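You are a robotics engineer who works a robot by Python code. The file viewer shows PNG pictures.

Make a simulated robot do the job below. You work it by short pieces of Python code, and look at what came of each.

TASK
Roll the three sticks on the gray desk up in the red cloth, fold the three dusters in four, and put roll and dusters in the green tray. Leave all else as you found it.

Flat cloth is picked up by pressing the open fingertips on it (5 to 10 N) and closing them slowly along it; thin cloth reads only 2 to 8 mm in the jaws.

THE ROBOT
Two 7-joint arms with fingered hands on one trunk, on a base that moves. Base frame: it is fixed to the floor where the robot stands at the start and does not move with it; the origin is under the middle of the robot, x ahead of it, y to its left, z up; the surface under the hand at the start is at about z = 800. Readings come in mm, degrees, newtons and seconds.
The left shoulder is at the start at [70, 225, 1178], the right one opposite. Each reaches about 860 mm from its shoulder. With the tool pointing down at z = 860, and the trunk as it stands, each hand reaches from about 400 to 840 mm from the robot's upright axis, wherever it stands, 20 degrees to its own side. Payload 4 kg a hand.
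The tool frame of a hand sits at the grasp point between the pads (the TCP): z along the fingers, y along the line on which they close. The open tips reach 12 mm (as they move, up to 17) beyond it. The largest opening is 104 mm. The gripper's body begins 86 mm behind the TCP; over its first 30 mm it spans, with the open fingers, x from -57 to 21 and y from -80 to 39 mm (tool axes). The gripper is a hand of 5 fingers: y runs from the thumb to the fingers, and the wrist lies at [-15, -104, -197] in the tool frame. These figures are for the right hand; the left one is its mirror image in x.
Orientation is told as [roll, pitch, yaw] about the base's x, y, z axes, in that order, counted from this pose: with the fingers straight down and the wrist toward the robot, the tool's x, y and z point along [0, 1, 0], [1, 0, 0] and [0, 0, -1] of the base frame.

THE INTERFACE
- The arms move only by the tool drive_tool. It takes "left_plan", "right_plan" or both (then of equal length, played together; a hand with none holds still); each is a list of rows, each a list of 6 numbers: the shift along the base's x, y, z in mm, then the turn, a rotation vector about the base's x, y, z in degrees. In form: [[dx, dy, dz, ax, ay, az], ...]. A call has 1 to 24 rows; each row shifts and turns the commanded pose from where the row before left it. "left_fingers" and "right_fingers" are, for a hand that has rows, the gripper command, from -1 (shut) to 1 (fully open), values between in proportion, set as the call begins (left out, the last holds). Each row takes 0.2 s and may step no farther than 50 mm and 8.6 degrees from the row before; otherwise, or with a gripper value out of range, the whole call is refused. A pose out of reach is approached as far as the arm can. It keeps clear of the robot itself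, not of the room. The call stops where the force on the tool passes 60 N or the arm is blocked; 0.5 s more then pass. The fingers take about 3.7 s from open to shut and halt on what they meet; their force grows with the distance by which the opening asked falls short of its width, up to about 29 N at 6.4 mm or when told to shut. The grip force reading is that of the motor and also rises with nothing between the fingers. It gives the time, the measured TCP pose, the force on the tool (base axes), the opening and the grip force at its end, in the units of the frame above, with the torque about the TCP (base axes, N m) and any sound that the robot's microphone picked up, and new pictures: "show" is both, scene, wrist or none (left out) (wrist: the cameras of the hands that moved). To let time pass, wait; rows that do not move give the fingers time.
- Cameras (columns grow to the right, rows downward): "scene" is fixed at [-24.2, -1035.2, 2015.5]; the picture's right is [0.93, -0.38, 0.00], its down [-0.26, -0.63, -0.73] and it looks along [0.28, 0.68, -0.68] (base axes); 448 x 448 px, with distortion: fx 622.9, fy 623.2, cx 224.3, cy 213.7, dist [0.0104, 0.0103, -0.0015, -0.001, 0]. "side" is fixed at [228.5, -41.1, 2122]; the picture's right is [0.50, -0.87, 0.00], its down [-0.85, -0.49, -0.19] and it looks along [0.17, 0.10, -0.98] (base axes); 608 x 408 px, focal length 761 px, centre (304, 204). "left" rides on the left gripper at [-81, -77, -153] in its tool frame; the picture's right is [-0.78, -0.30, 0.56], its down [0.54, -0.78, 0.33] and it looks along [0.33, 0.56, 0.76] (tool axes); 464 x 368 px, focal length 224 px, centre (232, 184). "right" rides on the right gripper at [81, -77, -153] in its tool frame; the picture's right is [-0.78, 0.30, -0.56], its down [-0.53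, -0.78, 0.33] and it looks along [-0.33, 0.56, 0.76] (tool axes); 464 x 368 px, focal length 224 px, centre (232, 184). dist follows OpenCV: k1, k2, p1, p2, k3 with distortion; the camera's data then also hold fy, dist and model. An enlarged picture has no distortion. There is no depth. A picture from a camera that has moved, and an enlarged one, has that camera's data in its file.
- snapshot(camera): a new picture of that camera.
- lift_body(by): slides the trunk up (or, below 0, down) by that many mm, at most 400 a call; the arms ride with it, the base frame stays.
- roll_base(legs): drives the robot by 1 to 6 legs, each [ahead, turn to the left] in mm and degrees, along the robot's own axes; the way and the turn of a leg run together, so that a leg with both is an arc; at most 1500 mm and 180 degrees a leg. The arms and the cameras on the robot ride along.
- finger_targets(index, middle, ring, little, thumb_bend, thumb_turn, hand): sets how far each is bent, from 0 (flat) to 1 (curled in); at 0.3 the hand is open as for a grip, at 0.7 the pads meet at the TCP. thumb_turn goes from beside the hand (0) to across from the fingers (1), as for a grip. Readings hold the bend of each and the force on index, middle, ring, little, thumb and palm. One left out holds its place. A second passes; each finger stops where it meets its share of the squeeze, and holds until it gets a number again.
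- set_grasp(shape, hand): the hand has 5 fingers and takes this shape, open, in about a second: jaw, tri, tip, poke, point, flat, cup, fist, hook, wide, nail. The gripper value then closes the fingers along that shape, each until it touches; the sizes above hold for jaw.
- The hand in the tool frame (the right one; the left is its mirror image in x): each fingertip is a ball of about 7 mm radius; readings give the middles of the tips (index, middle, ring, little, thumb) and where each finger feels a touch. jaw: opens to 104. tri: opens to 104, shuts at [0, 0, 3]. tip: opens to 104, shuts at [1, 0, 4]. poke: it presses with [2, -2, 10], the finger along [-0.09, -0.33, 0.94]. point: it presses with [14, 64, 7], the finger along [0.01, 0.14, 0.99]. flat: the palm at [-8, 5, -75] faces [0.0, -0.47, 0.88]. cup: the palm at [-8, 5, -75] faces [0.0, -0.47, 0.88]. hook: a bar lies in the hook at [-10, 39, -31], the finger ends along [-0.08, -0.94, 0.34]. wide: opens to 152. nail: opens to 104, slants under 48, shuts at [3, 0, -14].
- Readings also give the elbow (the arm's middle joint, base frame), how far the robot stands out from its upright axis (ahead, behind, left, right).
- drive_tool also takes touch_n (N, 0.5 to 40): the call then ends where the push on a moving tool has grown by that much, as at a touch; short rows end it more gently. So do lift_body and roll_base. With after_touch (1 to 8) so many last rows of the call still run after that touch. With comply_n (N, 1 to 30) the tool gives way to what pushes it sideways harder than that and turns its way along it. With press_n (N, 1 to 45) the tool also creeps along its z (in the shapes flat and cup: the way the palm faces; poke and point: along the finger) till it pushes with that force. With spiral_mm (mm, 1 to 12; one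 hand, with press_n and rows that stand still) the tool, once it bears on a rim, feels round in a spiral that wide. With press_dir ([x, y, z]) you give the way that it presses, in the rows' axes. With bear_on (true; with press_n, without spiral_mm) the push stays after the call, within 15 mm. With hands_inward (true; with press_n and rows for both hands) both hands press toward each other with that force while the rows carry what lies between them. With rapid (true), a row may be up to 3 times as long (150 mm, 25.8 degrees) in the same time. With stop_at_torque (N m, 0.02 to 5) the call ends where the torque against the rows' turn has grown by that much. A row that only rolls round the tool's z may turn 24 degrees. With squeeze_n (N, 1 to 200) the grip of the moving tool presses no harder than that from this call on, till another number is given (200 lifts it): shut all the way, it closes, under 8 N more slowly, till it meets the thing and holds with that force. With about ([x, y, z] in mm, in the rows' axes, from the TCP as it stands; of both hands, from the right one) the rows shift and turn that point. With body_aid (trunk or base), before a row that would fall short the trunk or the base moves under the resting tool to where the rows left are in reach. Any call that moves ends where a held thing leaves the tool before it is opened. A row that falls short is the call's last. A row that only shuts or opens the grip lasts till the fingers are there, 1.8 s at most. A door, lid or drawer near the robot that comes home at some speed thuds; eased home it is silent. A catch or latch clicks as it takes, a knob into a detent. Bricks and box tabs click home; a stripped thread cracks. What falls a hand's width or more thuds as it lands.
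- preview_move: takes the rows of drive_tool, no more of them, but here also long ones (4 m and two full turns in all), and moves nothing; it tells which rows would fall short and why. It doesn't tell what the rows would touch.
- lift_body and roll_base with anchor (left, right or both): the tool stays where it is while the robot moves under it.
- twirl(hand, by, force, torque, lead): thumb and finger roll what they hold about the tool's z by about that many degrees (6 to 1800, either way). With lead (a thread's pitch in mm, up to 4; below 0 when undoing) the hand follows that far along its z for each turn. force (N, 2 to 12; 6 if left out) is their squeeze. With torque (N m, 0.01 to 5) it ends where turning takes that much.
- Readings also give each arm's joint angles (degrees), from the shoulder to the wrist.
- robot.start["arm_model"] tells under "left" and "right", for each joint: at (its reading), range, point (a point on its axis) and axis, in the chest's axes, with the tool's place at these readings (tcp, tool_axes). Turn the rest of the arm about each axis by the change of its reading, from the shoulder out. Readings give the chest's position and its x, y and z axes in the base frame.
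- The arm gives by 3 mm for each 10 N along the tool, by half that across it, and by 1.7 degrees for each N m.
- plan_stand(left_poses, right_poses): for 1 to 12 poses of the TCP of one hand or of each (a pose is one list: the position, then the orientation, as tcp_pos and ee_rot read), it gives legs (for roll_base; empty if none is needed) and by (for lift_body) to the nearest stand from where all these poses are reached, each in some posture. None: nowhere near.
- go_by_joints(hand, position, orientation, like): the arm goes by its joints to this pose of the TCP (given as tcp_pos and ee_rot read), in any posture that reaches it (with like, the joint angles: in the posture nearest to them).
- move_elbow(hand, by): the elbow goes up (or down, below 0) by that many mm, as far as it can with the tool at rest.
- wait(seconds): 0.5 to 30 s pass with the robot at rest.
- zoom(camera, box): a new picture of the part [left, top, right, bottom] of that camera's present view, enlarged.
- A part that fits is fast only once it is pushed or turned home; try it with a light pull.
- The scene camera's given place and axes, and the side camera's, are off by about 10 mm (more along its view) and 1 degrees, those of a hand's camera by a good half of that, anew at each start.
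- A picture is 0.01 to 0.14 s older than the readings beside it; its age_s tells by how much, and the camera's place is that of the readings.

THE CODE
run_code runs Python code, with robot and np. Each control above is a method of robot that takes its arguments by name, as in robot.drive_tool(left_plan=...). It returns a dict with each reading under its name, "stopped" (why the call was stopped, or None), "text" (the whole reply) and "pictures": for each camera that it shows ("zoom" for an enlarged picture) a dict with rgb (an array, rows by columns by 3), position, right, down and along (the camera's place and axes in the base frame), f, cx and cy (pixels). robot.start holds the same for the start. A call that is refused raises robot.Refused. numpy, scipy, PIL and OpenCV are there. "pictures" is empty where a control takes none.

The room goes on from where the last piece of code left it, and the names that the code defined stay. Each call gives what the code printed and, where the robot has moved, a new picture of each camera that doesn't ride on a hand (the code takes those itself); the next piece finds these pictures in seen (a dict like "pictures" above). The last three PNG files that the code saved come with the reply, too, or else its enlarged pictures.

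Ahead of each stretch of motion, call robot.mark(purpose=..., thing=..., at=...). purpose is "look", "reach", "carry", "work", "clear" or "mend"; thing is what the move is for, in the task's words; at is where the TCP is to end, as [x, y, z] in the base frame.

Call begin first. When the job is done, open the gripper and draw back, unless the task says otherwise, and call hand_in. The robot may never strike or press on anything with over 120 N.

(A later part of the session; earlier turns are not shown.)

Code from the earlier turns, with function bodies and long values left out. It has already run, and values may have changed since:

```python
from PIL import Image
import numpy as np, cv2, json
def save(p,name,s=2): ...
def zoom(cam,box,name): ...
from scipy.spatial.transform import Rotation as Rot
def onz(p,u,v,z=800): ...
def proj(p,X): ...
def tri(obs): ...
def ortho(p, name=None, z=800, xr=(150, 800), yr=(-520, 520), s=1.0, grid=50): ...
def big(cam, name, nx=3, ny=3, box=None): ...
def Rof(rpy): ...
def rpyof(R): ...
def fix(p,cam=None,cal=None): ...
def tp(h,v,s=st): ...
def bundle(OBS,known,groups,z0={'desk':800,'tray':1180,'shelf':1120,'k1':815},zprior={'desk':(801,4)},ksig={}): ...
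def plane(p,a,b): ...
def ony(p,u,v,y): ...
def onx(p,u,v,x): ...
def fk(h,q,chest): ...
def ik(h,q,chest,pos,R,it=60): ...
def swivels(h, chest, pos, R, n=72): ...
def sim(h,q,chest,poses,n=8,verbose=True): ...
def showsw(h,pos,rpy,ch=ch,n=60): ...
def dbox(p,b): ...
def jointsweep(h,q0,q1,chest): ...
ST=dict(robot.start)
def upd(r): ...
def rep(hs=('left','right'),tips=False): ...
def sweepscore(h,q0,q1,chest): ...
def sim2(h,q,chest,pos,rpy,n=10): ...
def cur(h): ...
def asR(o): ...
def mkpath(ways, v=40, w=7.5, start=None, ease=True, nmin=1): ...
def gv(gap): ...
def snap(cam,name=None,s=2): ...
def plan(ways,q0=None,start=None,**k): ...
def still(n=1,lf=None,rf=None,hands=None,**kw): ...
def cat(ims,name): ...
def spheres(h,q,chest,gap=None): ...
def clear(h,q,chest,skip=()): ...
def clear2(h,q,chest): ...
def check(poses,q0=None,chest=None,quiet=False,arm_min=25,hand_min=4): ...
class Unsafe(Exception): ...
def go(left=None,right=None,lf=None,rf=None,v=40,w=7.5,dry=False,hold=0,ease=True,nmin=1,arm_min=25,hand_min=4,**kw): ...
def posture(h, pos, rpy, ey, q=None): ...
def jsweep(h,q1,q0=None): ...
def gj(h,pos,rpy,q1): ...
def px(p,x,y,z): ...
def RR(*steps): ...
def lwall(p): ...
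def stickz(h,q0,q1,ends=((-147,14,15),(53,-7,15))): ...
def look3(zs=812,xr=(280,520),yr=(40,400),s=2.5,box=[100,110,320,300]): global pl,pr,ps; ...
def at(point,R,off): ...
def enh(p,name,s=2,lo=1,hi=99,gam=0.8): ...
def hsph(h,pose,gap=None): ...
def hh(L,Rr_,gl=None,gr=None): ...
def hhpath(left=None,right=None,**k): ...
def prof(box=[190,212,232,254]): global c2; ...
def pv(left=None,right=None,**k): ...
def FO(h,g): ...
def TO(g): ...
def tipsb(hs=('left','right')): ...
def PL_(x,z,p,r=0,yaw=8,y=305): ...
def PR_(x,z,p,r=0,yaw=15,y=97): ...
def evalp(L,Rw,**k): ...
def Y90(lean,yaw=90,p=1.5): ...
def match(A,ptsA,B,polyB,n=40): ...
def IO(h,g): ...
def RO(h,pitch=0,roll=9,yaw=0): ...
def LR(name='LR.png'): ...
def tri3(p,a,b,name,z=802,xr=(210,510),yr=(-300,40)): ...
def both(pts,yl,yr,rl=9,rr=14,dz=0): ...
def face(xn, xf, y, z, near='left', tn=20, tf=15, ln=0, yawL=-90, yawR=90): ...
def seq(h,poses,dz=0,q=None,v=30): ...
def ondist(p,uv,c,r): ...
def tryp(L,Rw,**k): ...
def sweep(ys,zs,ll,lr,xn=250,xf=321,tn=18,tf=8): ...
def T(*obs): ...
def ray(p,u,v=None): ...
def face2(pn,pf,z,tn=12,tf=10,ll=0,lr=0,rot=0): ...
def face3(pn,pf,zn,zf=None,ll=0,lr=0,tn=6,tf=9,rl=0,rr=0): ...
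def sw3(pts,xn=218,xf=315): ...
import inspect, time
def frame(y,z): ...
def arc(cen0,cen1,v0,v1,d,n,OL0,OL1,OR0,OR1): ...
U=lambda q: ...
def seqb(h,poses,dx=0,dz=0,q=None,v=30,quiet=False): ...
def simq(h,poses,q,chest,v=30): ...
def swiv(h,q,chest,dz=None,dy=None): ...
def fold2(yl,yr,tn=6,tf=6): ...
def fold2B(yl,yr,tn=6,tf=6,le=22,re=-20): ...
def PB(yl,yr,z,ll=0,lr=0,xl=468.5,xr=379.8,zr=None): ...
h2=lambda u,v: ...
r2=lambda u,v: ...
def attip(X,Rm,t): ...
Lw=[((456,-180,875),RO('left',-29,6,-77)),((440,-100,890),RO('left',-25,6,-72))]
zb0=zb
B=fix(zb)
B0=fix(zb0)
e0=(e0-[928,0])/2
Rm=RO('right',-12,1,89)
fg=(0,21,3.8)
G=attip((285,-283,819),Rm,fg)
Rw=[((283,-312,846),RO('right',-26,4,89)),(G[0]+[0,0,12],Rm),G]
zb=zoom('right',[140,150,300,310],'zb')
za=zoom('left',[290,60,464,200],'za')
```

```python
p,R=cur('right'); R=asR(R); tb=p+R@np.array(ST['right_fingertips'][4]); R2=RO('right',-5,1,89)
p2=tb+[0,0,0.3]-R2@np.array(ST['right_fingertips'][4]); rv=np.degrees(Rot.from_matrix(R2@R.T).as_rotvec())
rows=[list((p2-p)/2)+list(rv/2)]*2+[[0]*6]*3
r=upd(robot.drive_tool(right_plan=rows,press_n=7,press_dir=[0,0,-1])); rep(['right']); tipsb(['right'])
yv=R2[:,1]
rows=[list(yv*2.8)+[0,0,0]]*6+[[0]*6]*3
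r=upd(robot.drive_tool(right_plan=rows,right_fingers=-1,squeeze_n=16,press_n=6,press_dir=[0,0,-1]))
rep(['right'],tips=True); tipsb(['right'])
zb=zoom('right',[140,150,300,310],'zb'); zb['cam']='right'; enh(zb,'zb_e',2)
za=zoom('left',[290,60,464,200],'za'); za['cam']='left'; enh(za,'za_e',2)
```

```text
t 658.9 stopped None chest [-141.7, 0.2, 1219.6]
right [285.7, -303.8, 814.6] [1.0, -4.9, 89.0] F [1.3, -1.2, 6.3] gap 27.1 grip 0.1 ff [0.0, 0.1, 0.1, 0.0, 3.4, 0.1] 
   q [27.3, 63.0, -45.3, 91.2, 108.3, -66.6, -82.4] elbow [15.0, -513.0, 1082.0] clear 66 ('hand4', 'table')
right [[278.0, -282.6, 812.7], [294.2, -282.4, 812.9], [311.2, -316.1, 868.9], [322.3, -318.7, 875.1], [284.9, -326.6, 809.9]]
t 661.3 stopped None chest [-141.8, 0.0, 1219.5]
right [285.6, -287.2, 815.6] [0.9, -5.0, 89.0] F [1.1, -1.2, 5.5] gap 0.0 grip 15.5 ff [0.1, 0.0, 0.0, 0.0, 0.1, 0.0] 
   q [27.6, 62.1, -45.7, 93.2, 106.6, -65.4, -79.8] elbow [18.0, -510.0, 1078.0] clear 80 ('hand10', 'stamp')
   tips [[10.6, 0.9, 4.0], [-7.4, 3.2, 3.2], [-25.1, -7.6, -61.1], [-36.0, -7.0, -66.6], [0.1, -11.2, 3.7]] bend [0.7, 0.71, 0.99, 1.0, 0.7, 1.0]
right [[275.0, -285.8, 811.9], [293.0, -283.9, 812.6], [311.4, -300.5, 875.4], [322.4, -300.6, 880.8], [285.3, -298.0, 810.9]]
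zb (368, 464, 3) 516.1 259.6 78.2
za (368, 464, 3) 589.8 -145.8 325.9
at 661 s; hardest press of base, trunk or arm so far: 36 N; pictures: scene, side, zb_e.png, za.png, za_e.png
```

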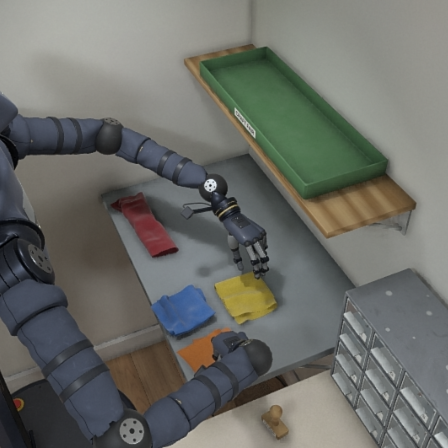

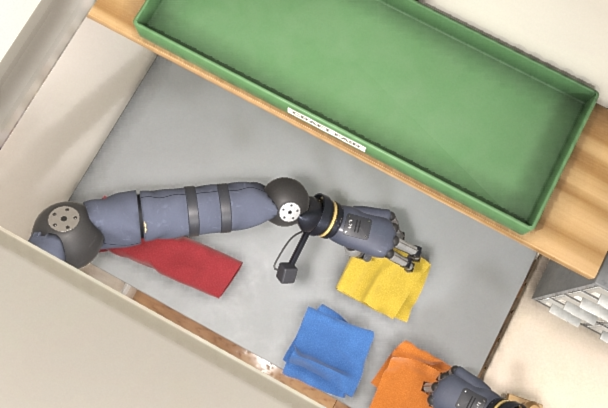

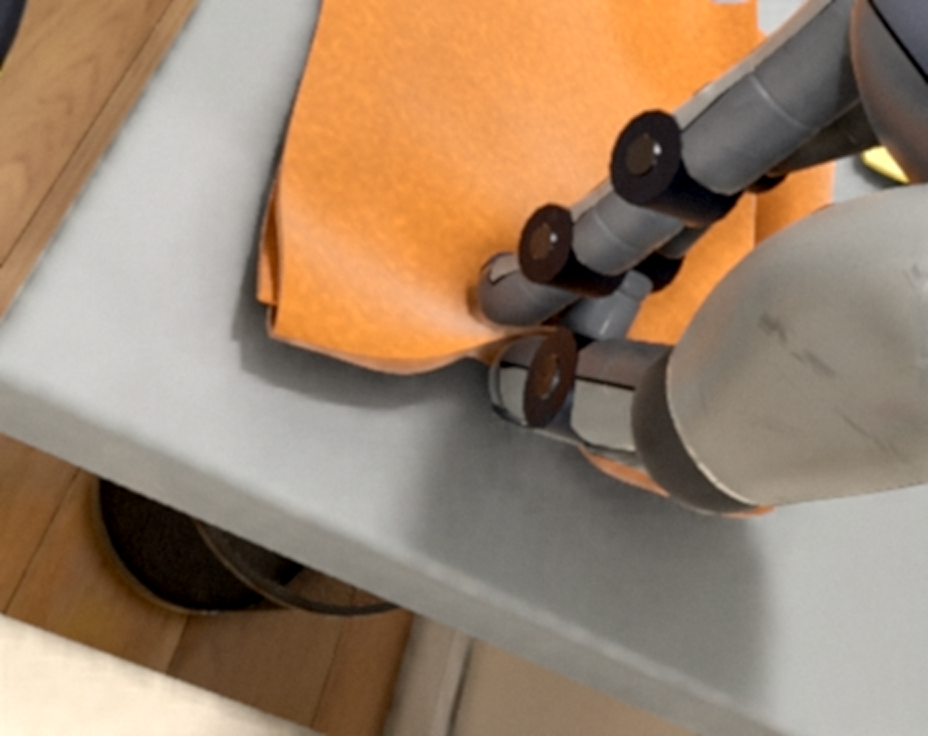

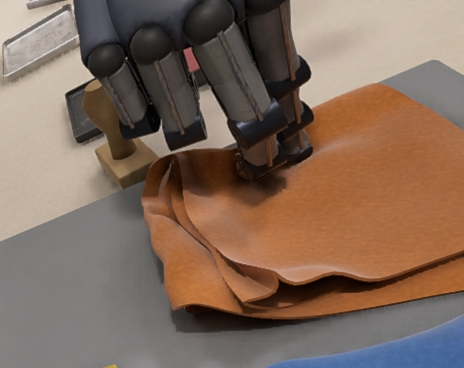

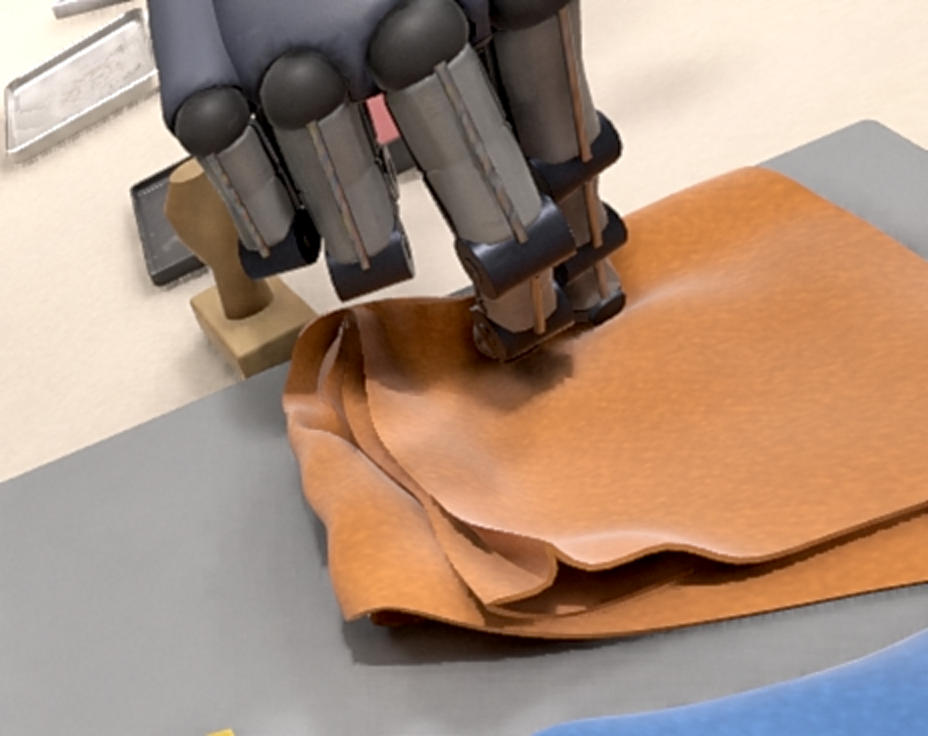

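```python
robot.mark(purpose='carry',thing='orange duster',at=[555,-140,1222])
Rw=[((286,-280,850),RO('right',-5,1,89)),((290,-255,910),RO('right',-4,2,88)),((300,-235,975),RO('right',-3,4,80))]
print(evalp([cur('left')]*3,Rw))
r=go(None,Rw,v=15,hand_min=0)
rep(['right'],tips=True)
time.sleep(1)
a,b=LR(); z1=big('scene',None,2,2,box=[150,250,290,390]); enh(z1,'z1_e',1)
```

```text
{'left': (69, 104, 309, 41, np.float64(0.0)), 'right': (179, 65, -513, 35, np.float64(0.0)), 'hh': (138, 7, 8)}
t 664.4 stopped None chest [-141.4, -0.1, 1219.5]
right [299.6, -235.1, 973.4] [4.2, -3.0, 79.8] F [1.3, -0.1, 0.3] gap 0.0 grip 15.6 ff [0.0, 0.0, 0.0, 0.0, 0.1, 0.0] 
   q [43.0, 63.5, -41.5, 109.0, 103.9, -74.1, -44.6] elbow [48.0, -514.0, 1113.0] clear 134 ('hand14', 'shelf')
   tips [[10.6, 0.9, 4.0], [-7.4, 3.2, 3.2], [-25.8, -4.7, -66.8], [-36.6, -6.3, -70.1], [0.1, -11.2, 3.7]] bend [0.7, 0.71, 1.0, 1.0, 0.7, 1.0]
at 670 s; hardest press of base, trunk or arm so far: 36 N; pictures: scene, side, LR.png, z1_e.png
```

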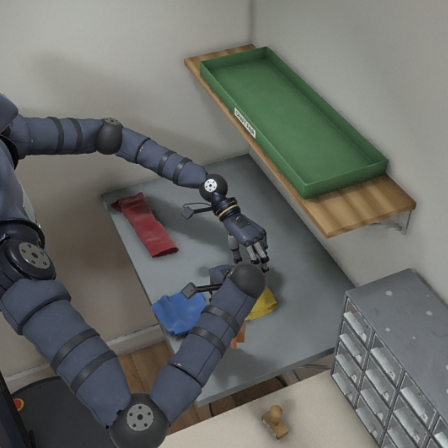

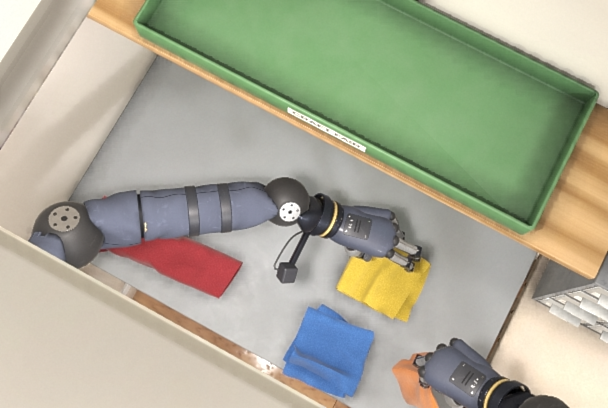

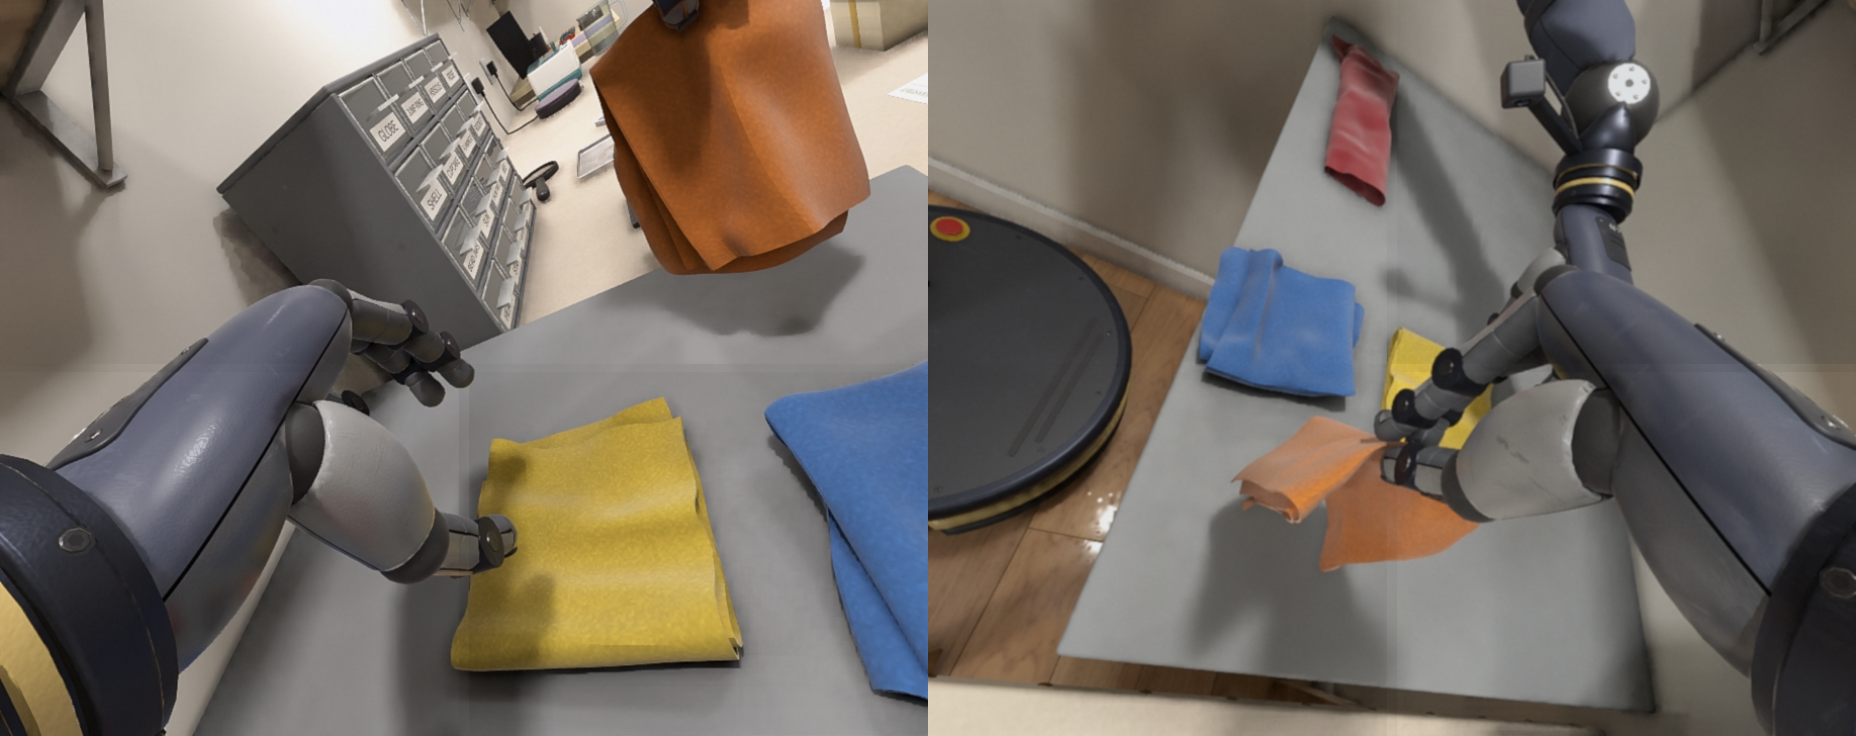

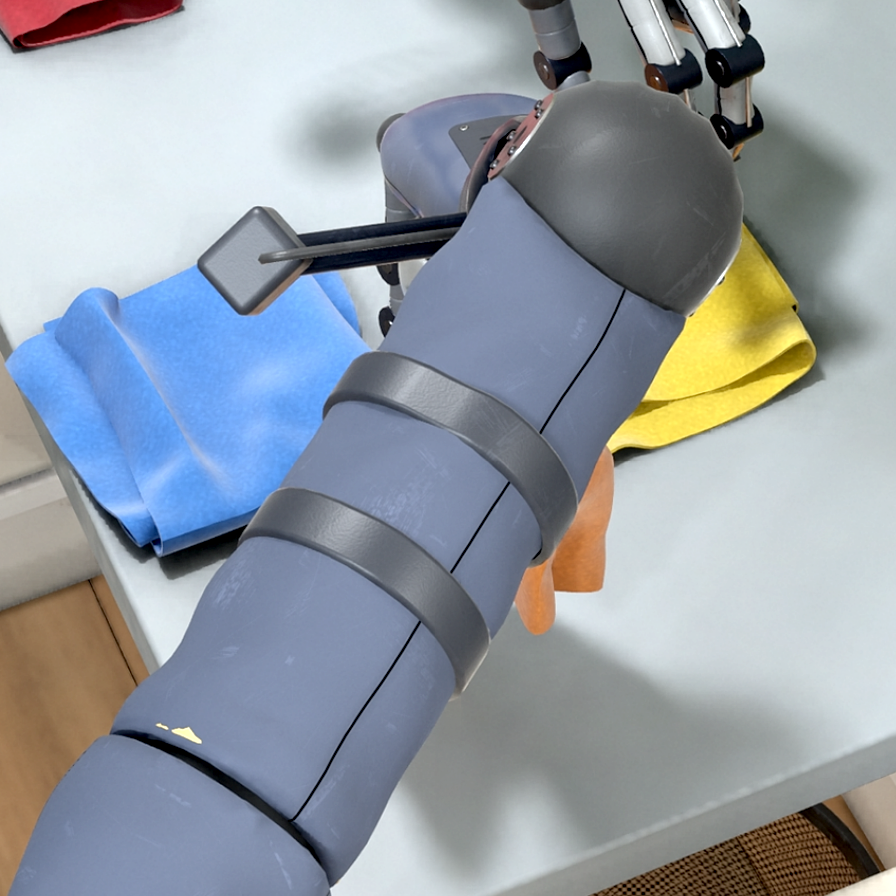

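```python
robot.mark(purpose='reach',thing='red roll',at=[272,255,815])
ch=np.array(ST['chest position']); qL=np.array(ST['left_joint angles'])
LW=[((400,0,920),RO('left',-15,6,-25)),((350,90,925),RO('left',-5,4,12)),((300,200,900),RO('left',-2,4,10)),((274,253,865),RO('left',-1,6,4))]
for dz in (-110,-117,-124):
    q2=swiv('left',qL,ch,dz=dz); q3,i=simq('left',LW+[((272,255,815),RO('left',-1,6,4))],q2,ch); print(dz,fk('left',q2,ch)[2][3].round(0),i,fk('left',q3,ch)[2][3].round(0))
upd(robot.move_elbow(hand='left',by=-122)); rep(['left'])
RW=[((315,-225,990),RO('right',-5,8,58)),((340,-210,1000),RO('right',-10,12,35)),((365,-195,1010),RO('right',-15,12,14)),((380,-185,1020),RO('right',-20,10,0))]
print(evalp(LW,RW))
```

```text
-110 [155. 237. 979.] {'arm': (-7, 'lwall'), 'hand': (49, 'hand10', 'desk'), 'mg': (9, 4), 'er': 0.0, 'ey': 380} [-125.  372.  929.]
-117 [147. 222. 972.] {'arm': (34, 'lwall'), 'hand': (49, 'hand10', 'desk'), 'mg': (9, 4), 'er': 0.0, 'ey': 339} [-129.  332.  912.]
-124 [137. 198. 965.] {'arm': (93, 'lwall'), 'hand': (49, 'hand10', 'desk'), 'mg': (9, 4), 'er': 0.0, 'ey': 281} [-128.  274.  898.]
t 672.1 stopped None chest [-141.5, -0.6, 1219.9]
left [439.8, -100.7, 890.0] [-5.9, -25.2, -72.2] F [0.3, 0.0, -1.3] gap 59.1 grip 0.0 ff [0.1, 0.0, 0.0, 0.0, 0.1, 0.0] 
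   q [38.0, 0.5, -29.4, 69.5, 67.8, -62.8, -50.5] elbow [146.0, 218.0, 971.0] clear 116 ('hand14', 'shelf')
{'left': (44, 99, 330, 9, np.float64(0.0)), 'right': (205, 105, -487, 11, np.float64(0.0)), 'hh': (144, 7, 5)}
at 673 s; hardest press of base, trunk or arm so far: 36 N; pictures: scene, side
```

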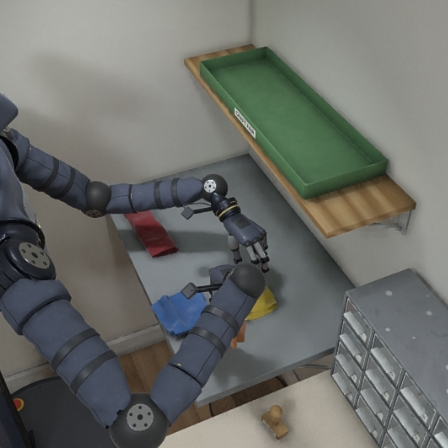

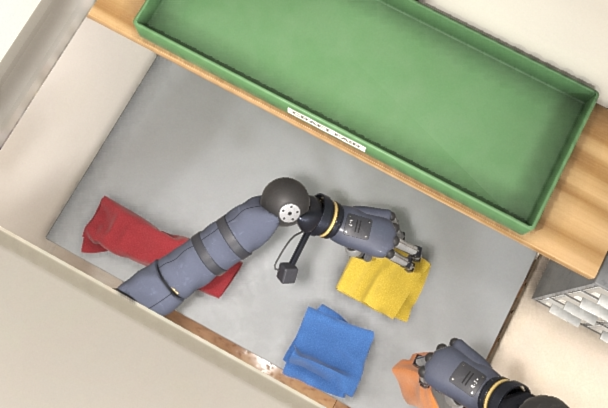

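```python
r=go(LW[:2],[RW[1],RW[3]],v=32,w=7)
rep()
print(evalp(LW[2:]+[((272,255,815),RO('left',-1,6,4))],None))
```

```text
t 677.5 stopped None chest [-141.3, 0.1, 1219.2]
left [350.3, 91.1, 925.1] [-4.1, -4.8, 11.9] F [-0.1, -0.8, -1.1] gap 59.1 grip 0.2 ff [0.0, 0.0, 0.0, 0.0, 0.1, 0.0] 
   q [23.1, 13.6, -37.4, 122.7, -4.8, -102.8, 49.9] elbow [70.0, 291.0, 928.0] clear 85 ('fore0.0', 'lwall')
right [380.5, -184.5, 1020.1] [9.9, -19.8, -0.1] F [-0.2, 0.0, 2.7] gap 0.0 grip 15.9 ff [0.0, 0.0, 0.1, 0.1, 0.1, 0.0] 
   q [37.7, 54.2, -41.6, 132.7, 25.3, -72.8, 63.1] elbow [64.0, -485.0, 1067.0] clear 105 ('hand7', 'shelf')
{'left': (-70, 49, 444, 9, np.float64(0.0))}
at 678 s; hardest press of base, trunk or arm so far: 36 N; pictures: scene, side
```

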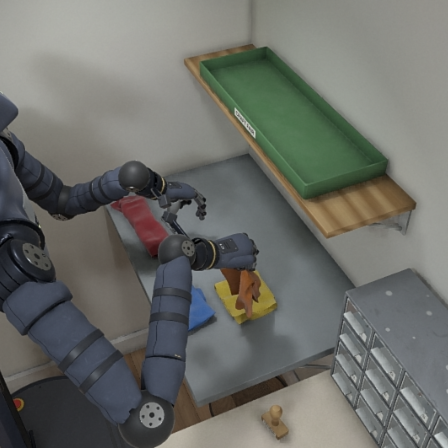

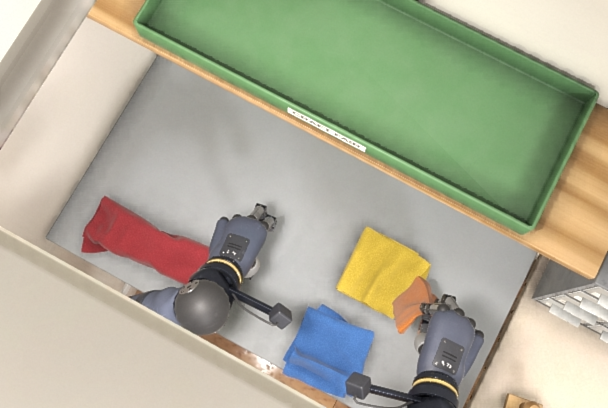

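```python
ch=np.array(ST['chest position']); qL=np.array(ST['left_joint angles'])
L3=[((305,200,895),RO('left',-2,4,8)),((274,253,865),RO('left',-1,6,4)),((272,255,815),RO('left',-1,6,4))]
for dy in (-40,-70,-100,-130):
    q2=swiv('left',qL,ch,dy=dy); q3,i=simq('left',L3,q2,ch); print(dy,fk('left',q2,ch)[2][3].round(0),i,fk('left',q3,ch)[2][3].round(0))
upd(robot.move_elbow(hand='left',by=-35)); upd(robot.set_grasp(shape='jaw',hand='left')); rep()
print(evalp(L3,None))
```

```text
-40 [ 47. 251. 912.] {'arm': (-12, 'lwall'), 'hand': (49, 'hand10', 'desk'), 'mg': (10, 4), 'er': 0.0, 'ey': 386} [-124.  377.  931.]
-70 [ 31. 221. 905.] {'arm': (30, 'lwall'), 'hand': (49, 'hand10', 'desk'), 'mg': (10, 4), 'er': 0.0, 'ey': 344} [-129.  337.  913.]
-100 [ 17. 191. 903.] {'arm': (69, 'lwall'), 'hand': (49, 'hand10', 'desk'), 'mg': (10, 4), 'er': 0.0, 'ey': 304} [-130.  298.  902.]
-130 [  5. 161. 904.] {'arm': (107, 'lwall'), 'hand': (49, 'hand10', 'desk'), 'mg': (10, 4), 'er': 0.0, 'ey': 267} [-127.  261.  895.]
t 680.9 stopped None chest [-141.4, -0.1, 1220.0]
left [350.5, 90.4, 925.0] [-4.1, -4.8, 11.9] F [-0.3, 0.1, -0.8] gap 96.8 grip 0.2 ff [0.0, 0.0, 0.1, 0.0, 0.0, 0.0] 
   q [15.4, 1.7, -27.8, 122.6, -15.0, -100.0, 35.1] elbow [34.0, 226.0, 907.0] clear 148 ('upper', 'lwall')
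right [380.3, -184.4, 1019.8] [9.9, -19.7, 0.0] F [0.1, -0.5, 2.8] gap 0.0 grip 15.8 ff [0.0, 0.0, 0.0, 0.0, 0.0, 0.0] 
   q [37.6, 54.3, -41.6, 132.7, 25.2, -72.7, 63.1] elbow [64.0, -485.0, 1068.0] clear 105 ('hand7', 'shelf')
{'left': (22, 49, 352, 10, np.float64(0.0))}
at 681 s; hardest press of base, trunk or arm so far: 36 N; pictures: scene, side
```

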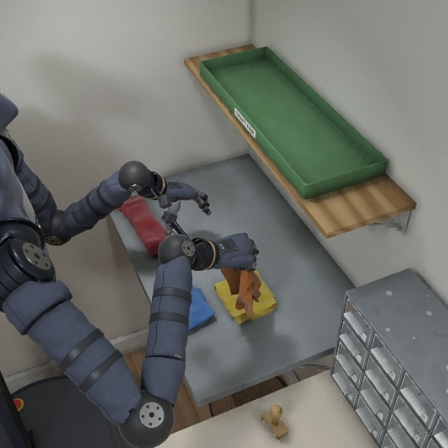

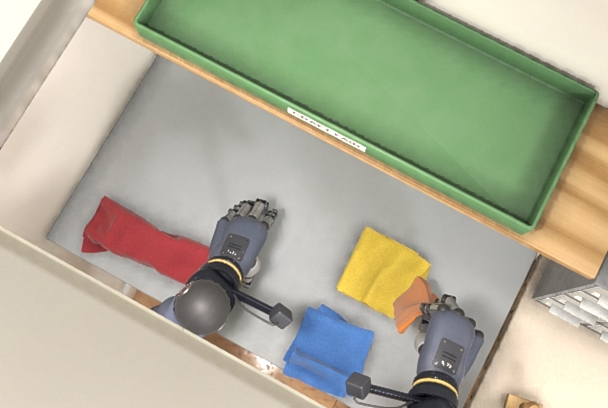

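```python
ch=np.array(ST['chest position']); qL=np.array(ST['left_joint angles'])
end=[((274,253,860),RO('left',-1,4,4)),((272,255,815),RO('left',-1,4,4))]
for mid in [[((305,200,895),RO('left',-2,4,8))],[((350,230,880),RO('left',-2,4,8))],[((380,240,870),RO('left',-10,2,10))],[((300,150,870),RO('left',-2,4,8))],[((340,200,870),RO('left',-20,0,15))],[((340,200,870),RO('left',-20,15,0))],[((320,200,870),RO('left',-20,0,-10))]]:
    q3,i=simq('left',mid+end,qL,ch); print(mid[0][0],rpyof(mid[0][1]).round(0),i,fk('left',q3,ch)[2][3].round(0))
```

```text
(305, 200, 895) [-4. -2.  8.] {'arm': (22, 'lwall'), 'hand': (49, 'hand10', 'desk'), 'mg': (10, 4), 'er': 0.0, 'ey': 351} [-126.  345.  917.]
(350, 230, 880) [-4. -2.  8.] {'arm': (24, 'lwall'), 'hand': (49, 'hand10', 'desk'), 'mg': (11, 4), 'er': 0.0, 'ey': 350} [-126.  344.  917.]
(380, 240, 870) [ -2. -10.  10.] {'arm': (5, 'lwall'), 'hand': (49, 'hand10', 'desk'), 'mg': (11, 4), 'er': 0.0, 'ey': 369} [-124.  362.  924.]
(300, 150, 870) [-4. -2.  8.] {'arm': (4, 'lwall'), 'hand': (49, 'hand10', 'desk'), 'mg': (11, 4), 'er': 0.0, 'ey': 370} [-124.  363.  924.]
(340, 200, 870) [  0. -20.  15.] {'arm': (-34, 'lwall'), 'hand': (49, 'hand10', 'desk'), 'mg': (10, 4), 'er': 0.0, 'ey': 408} [-114.  401.  943.]
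(340, 200, 870) [-15. -20.   0.] {'arm': (-27, 'lwall'), 'hand': (49, 'hand10', 'desk'), 'mg': (11, 4), 'er': 0.0, 'ey': 401} [-117.  394.  939.]
(320, 200, 870) [  0. -20. -10.] {'arm': (-33, 'lwall'), 'hand': (49, 'hand10', 'desk'), 'mg': (10, 4), 'er': 0.0, 'ey': 406} [-116.  397.  942.]
at 681 s; hardest press of base, trunk or arm so far: 36 N; pictures: none, as the robot has not moved
```

```python
r=go([((320,195,890),RO('left',-1,3,8))],None,lf=gv(92),v=40)
rep(['left']); print(evalp(end,None))
```

```text
t 682.4 stopped None chest [-141.4, 0.2, 1219.6]
left [319.7, 195.6, 890.5] [-2.9, -1.0, 8.0] F [-0.5, -1.4, -1.2] gap 92.8 grip 0.0 ff [0.0, 0.0, 0.1, 0.0, 0.0, 0.0] 
   q [7.2, 21.1, -16.8, 129.0, 6.1, -94.2, 33.9] elbow [-14.0, 338.0, 915.0] clear 36 ('fore0.0', 'lwall')
{'left': (-16, 49, 390, 10, np.float64(0.0))}
at 683 s; hardest press of base, trunk or arm so far: 36 N; pictures: scene, side
```

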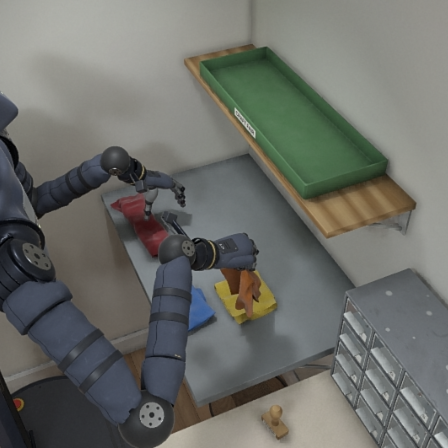

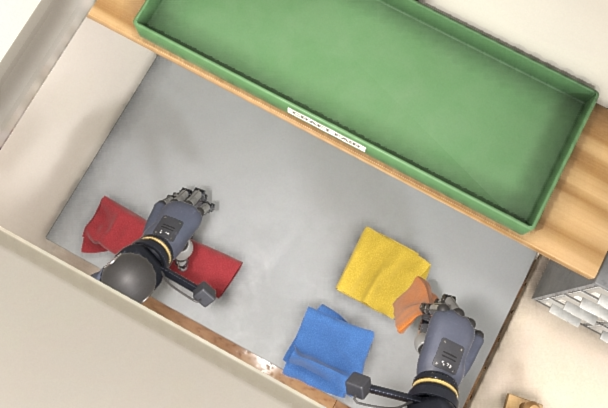

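```python
upd(robot.move_elbow(hand='left',by=-30)); rep(['left']); print(evalp(end,None))
a=big('left',None,2,2); p=big('side',None,3,3)
Image.fromarray(a['rgb']).save('La.png'); tri3(p,a,None,'t3.png',z=815,xr=(190,370),yr=(90,420))
```

```text
t 684.0 stopped None chest [-141.4, 0.3, 1220.2]
left [319.9, 195.6, 890.4] [-2.9, -1.0, 8.1] F [-0.5, -0.7, -0.7] gap 92.8 grip 0.1 ff [0.0, 0.0, 0.0, 0.0, 0.1, 0.0] 
   q [4.8, 12.1, -11.1, 129.0, 1.2, -94.8, 24.2] elbow [-25.0, 291.0, 900.0] clear 84 ('fore0.0', 'lwall')
{'left': (38, 49, 336, 10, np.float64(0.0))}
at 684 s; hardest press of base, trunk or arm so far: 36 N; pictures: scene, side, La.png, t3.png
```

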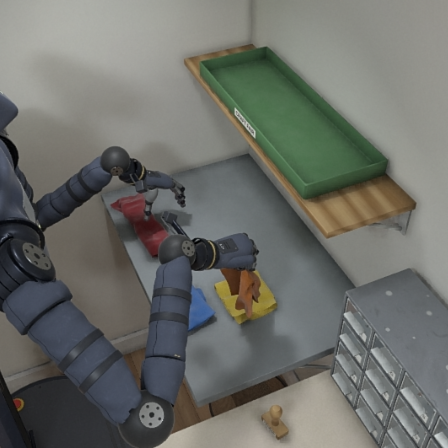

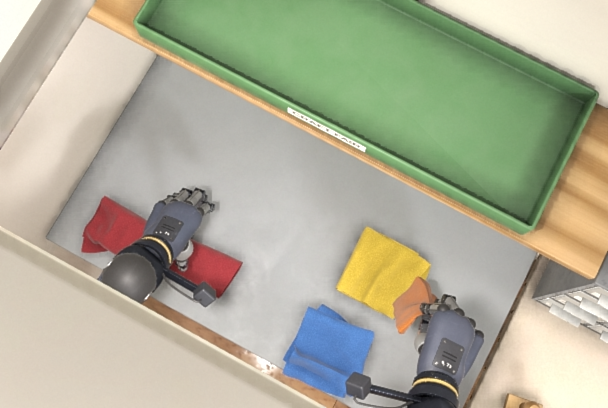

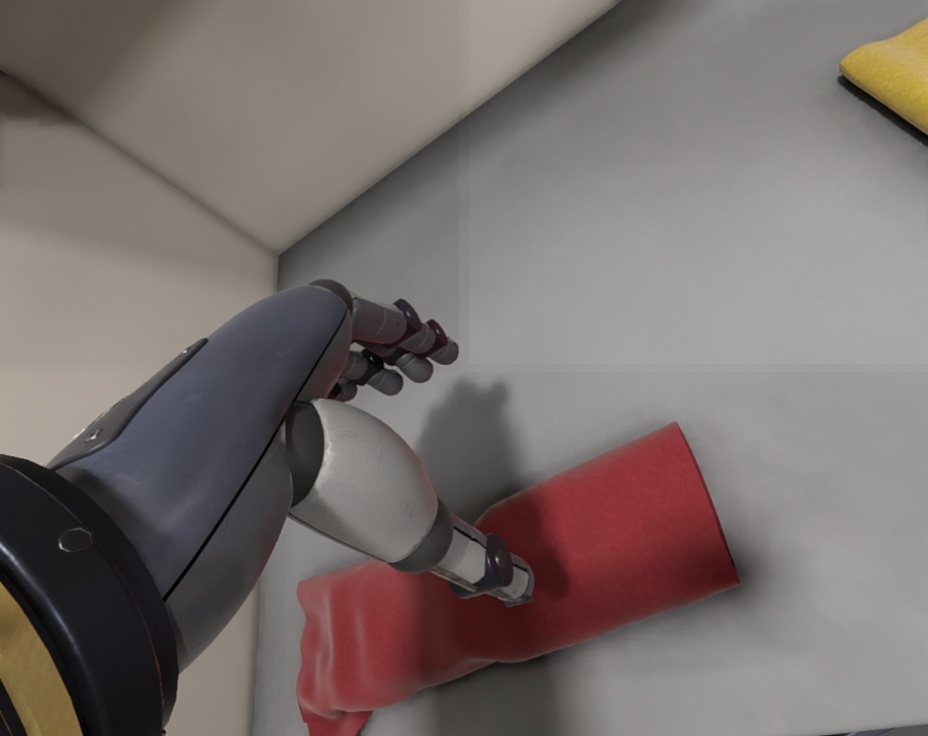

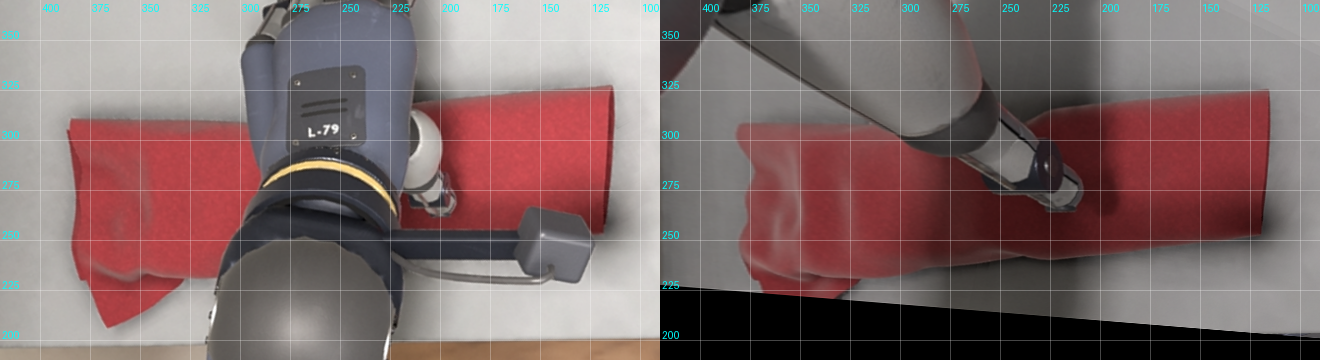

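```python
OLr=RO('left',-1,6,4)
Lw=[((282,240,858),OLr),((276,247,835),OLr),((276,247,816),OLr)]
print(evalp(Lw,None))
r=go(Lw,None,lf=gv(90),v=25,hand_min=0)
rep(['left'],tips=True); tipsb(['left'])
a=big('left',None,2,2); Image.fromarray(a['rgb']).save('La.png')
```

```text
{'left': (43, 50, 330, 12, np.float64(0.0))}
t 685.9 stopped None chest [-141.5, 0.2, 1220.2]
left [275.3, 247.2, 815.2] [-5.8, -0.9, 4.2] F [-0.3, 0.5, 0.1] gap 90.1 grip 0.1 ff [0.0, 0.0, 0.0, 0.1, 0.0, 0.0] 
   q [-13.4, 17.9, 0.0, 127.1, 13.5, -74.0, 17.4] elbow [-125.0, 327.0, 910.0] clear 47 ('fore0.0', 'lwall')
   tips [[-6.0, 51.9, 4.3], [11.0, 51.6, 3.9], [27.8, 52.0, -0.5], [41.9, 50.2, -15.5], [-0.2, -52.9, 3.0]] bend [0.35, 0.36, 0.35, 0.39, 0.35, 0.98]
left [[327.6, 244.6, 812.3], [326.1, 261.5, 811.0], [325.2, 278.6, 813.7], [322.0, 294.0, 827.2], [222.6, 242.8, 811.4]]
at 686 s; hardest press of base, trunk or arm so far: 36 N; pictures: scene, side, La.png
```

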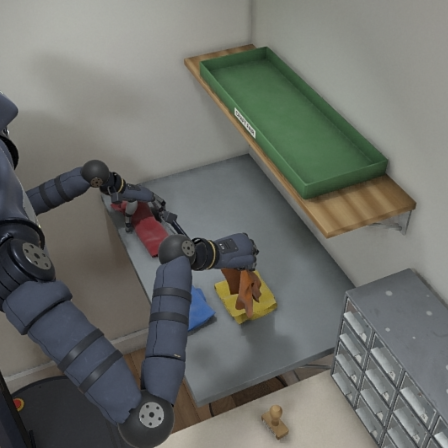

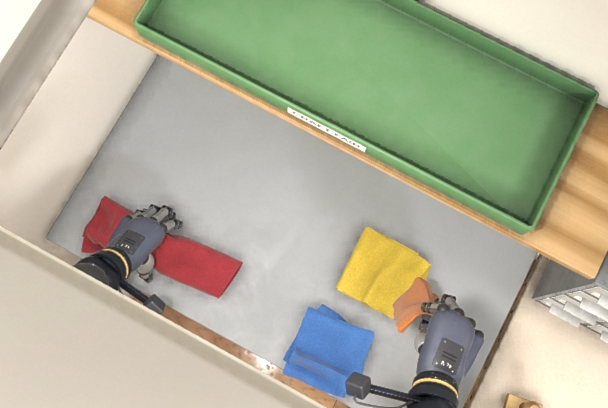

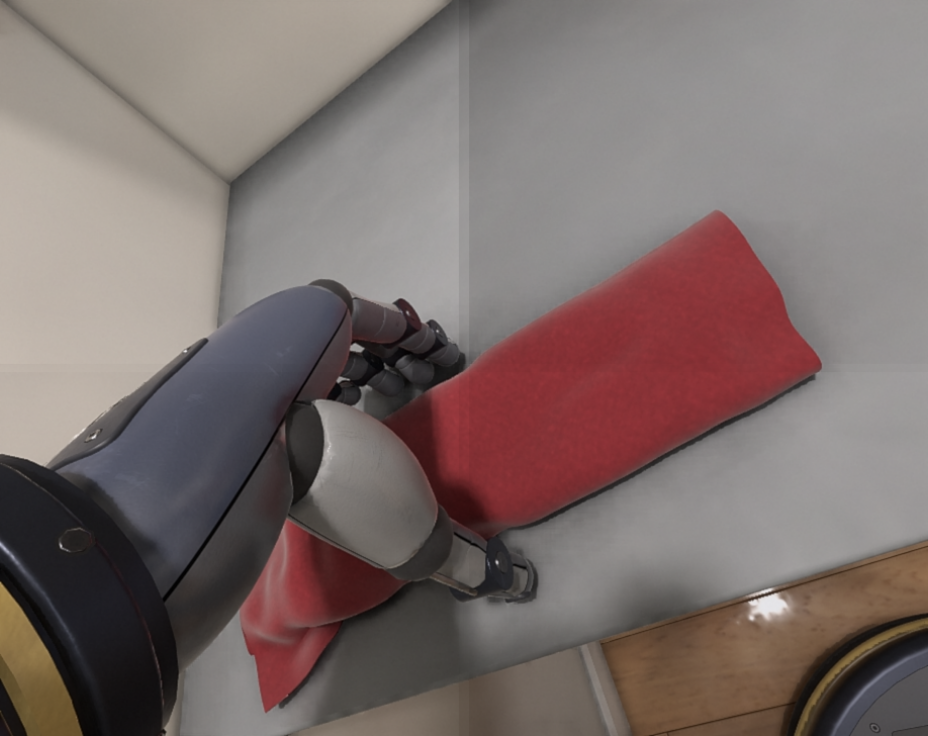

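```python
r=upd(robot.drive_tool(left_plan=[[0,0,-1.2,0,0,0]]+[[0]*6]*9,left_fingers=gv(30),squeeze_n=12))
rep(tips=True); tipsb(['left'])
a=big('left',None,2,2); Image.fromarray(a['rgb']).save('La.png')
```

```text
t 687.9 stopped None chest [-141.7, -0.1, 1220.2]
left [275.5, 246.9, 814.9] [-5.7, -1.0, 4.2] F [-1.0, 0.4, 1.0] gap 49.6 grip 11.7 ff [0.4, 0.0, 0.0, 0.1, 0.6, 0.0] 
   q [-13.4, 17.9, -0.1, 127.0, 13.3, -73.8, 17.4] elbow [-125.0, 327.0, 910.0] clear 47 ('fore0.0', 'lwall')
   tips [[-6.2, 29.0, 4.8], [10.7, 28.0, 4.2], [28.1, 26.3, 1.0], [43.0, 25.4, -11.8], [-1.0, -38.2, 2.8]] bend [0.53, 0.54, 0.55, 0.58, 0.48, 0.99]
right [379.9, -184.6, 1019.9] [9.9, -19.7, 0.0] F [-0.2, -0.1, 2.1] gap 0.0 grip 15.9 ff [0.0, 0.1, 0.0, 0.0, 0.0, 0.1] 
   q [37.5, 54.3, -41.6, 132.7, 25.2, -72.6, 63.1] elbow [64.0, -485.0, 1068.0] clear 105 ('hand7', 'shelf')
   tips [[8.8, 1.4, 4.0], [-7.3, 4.0, 4.4], [-25.8, -4.7, -66.8], [-36.6, -6.3, -70.1], [-0.9, -11.0, 4.3]] bend [0.7, 0.71, 1.0, 1.0, 0.7, 1.0]
left [[305.0, 242.4, 811.2], [302.8, 259.2, 810.1], [299.8, 276.6, 811.6], [297.5, 292.6, 822.8], [237.5, 242.8, 811.5]]
at 691 s; hardest press of base, trunk or arm so far: 36 N; pictures: scene, side, La.png
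```

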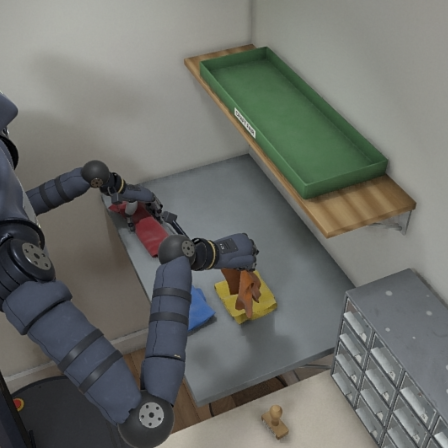

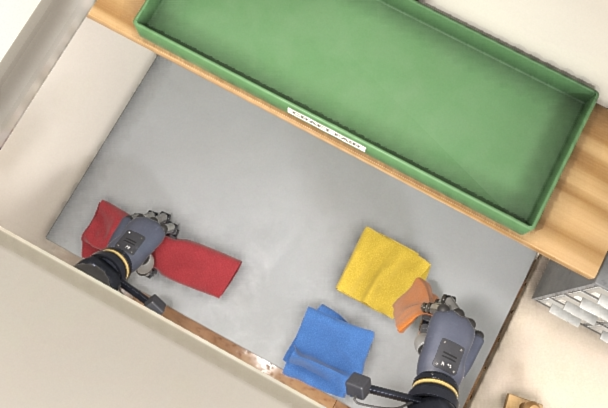

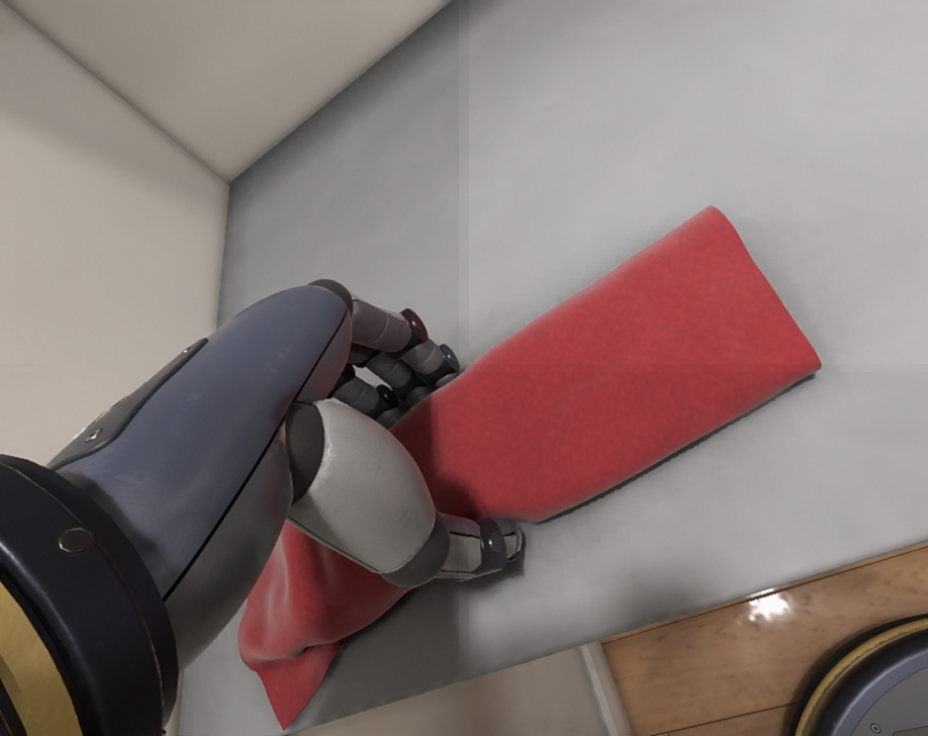

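```python
robot.mark(purpose='carry',thing='red roll',at=[565,188,1206])
Lw=[((280,244,845),RO('left',-1,6,4)),((320,220,895),RO('left',-2,6,3)),((370,190,930),RO('left',-5,6,2))]
print(evalp(Lw,None))
r=go(Lw,None,v=15,hand_min=0)
rep(['left'],tips=True)
a,b=LR(); z1=big('scene',None,2,2,box=[110,150,250,280]); enh(z1,'z1_e',1.3)
```

```text
{'left': (45, 68, 329, 13, np.float64(0.0))}
{'left_touch': [[-7.2, 22.1, 2.9], None, None, None, [0.6, -32.4, 2.9]]}
t 694.9 stopped None chest [-141.2, 0.1, 1220.2]
left [370.3, 190.2, 929.2] [-6.4, -4.9, 2.1] F [-1.2, 0.5, -1.6] gap 49.6 grip 11.9 ff [0.3, 0.1, 0.0, 0.1, 0.6, 0.1] 
   q [13.8, 14.1, -9.2, 123.9, 11.3, -92.4, 21.0] elbow [25.0, 302.0, 913.0] clear 73 ('fore0.0', 'lwall')
   tips [[-6.2, 29.0, 4.8], [10.7, 28.0, 4.2], [28.1, 26.3, 1.0], [43.0, 25.4, -11.8], [-0.6, -39.6, 3.3]] bend [0.53, 0.54, 0.55, 0.58, 0.48, 0.99]
at 703 s; hardest press of base, trunk or arm so far: 36 N; pictures: scene, side, LR.png, z1_e.png
```

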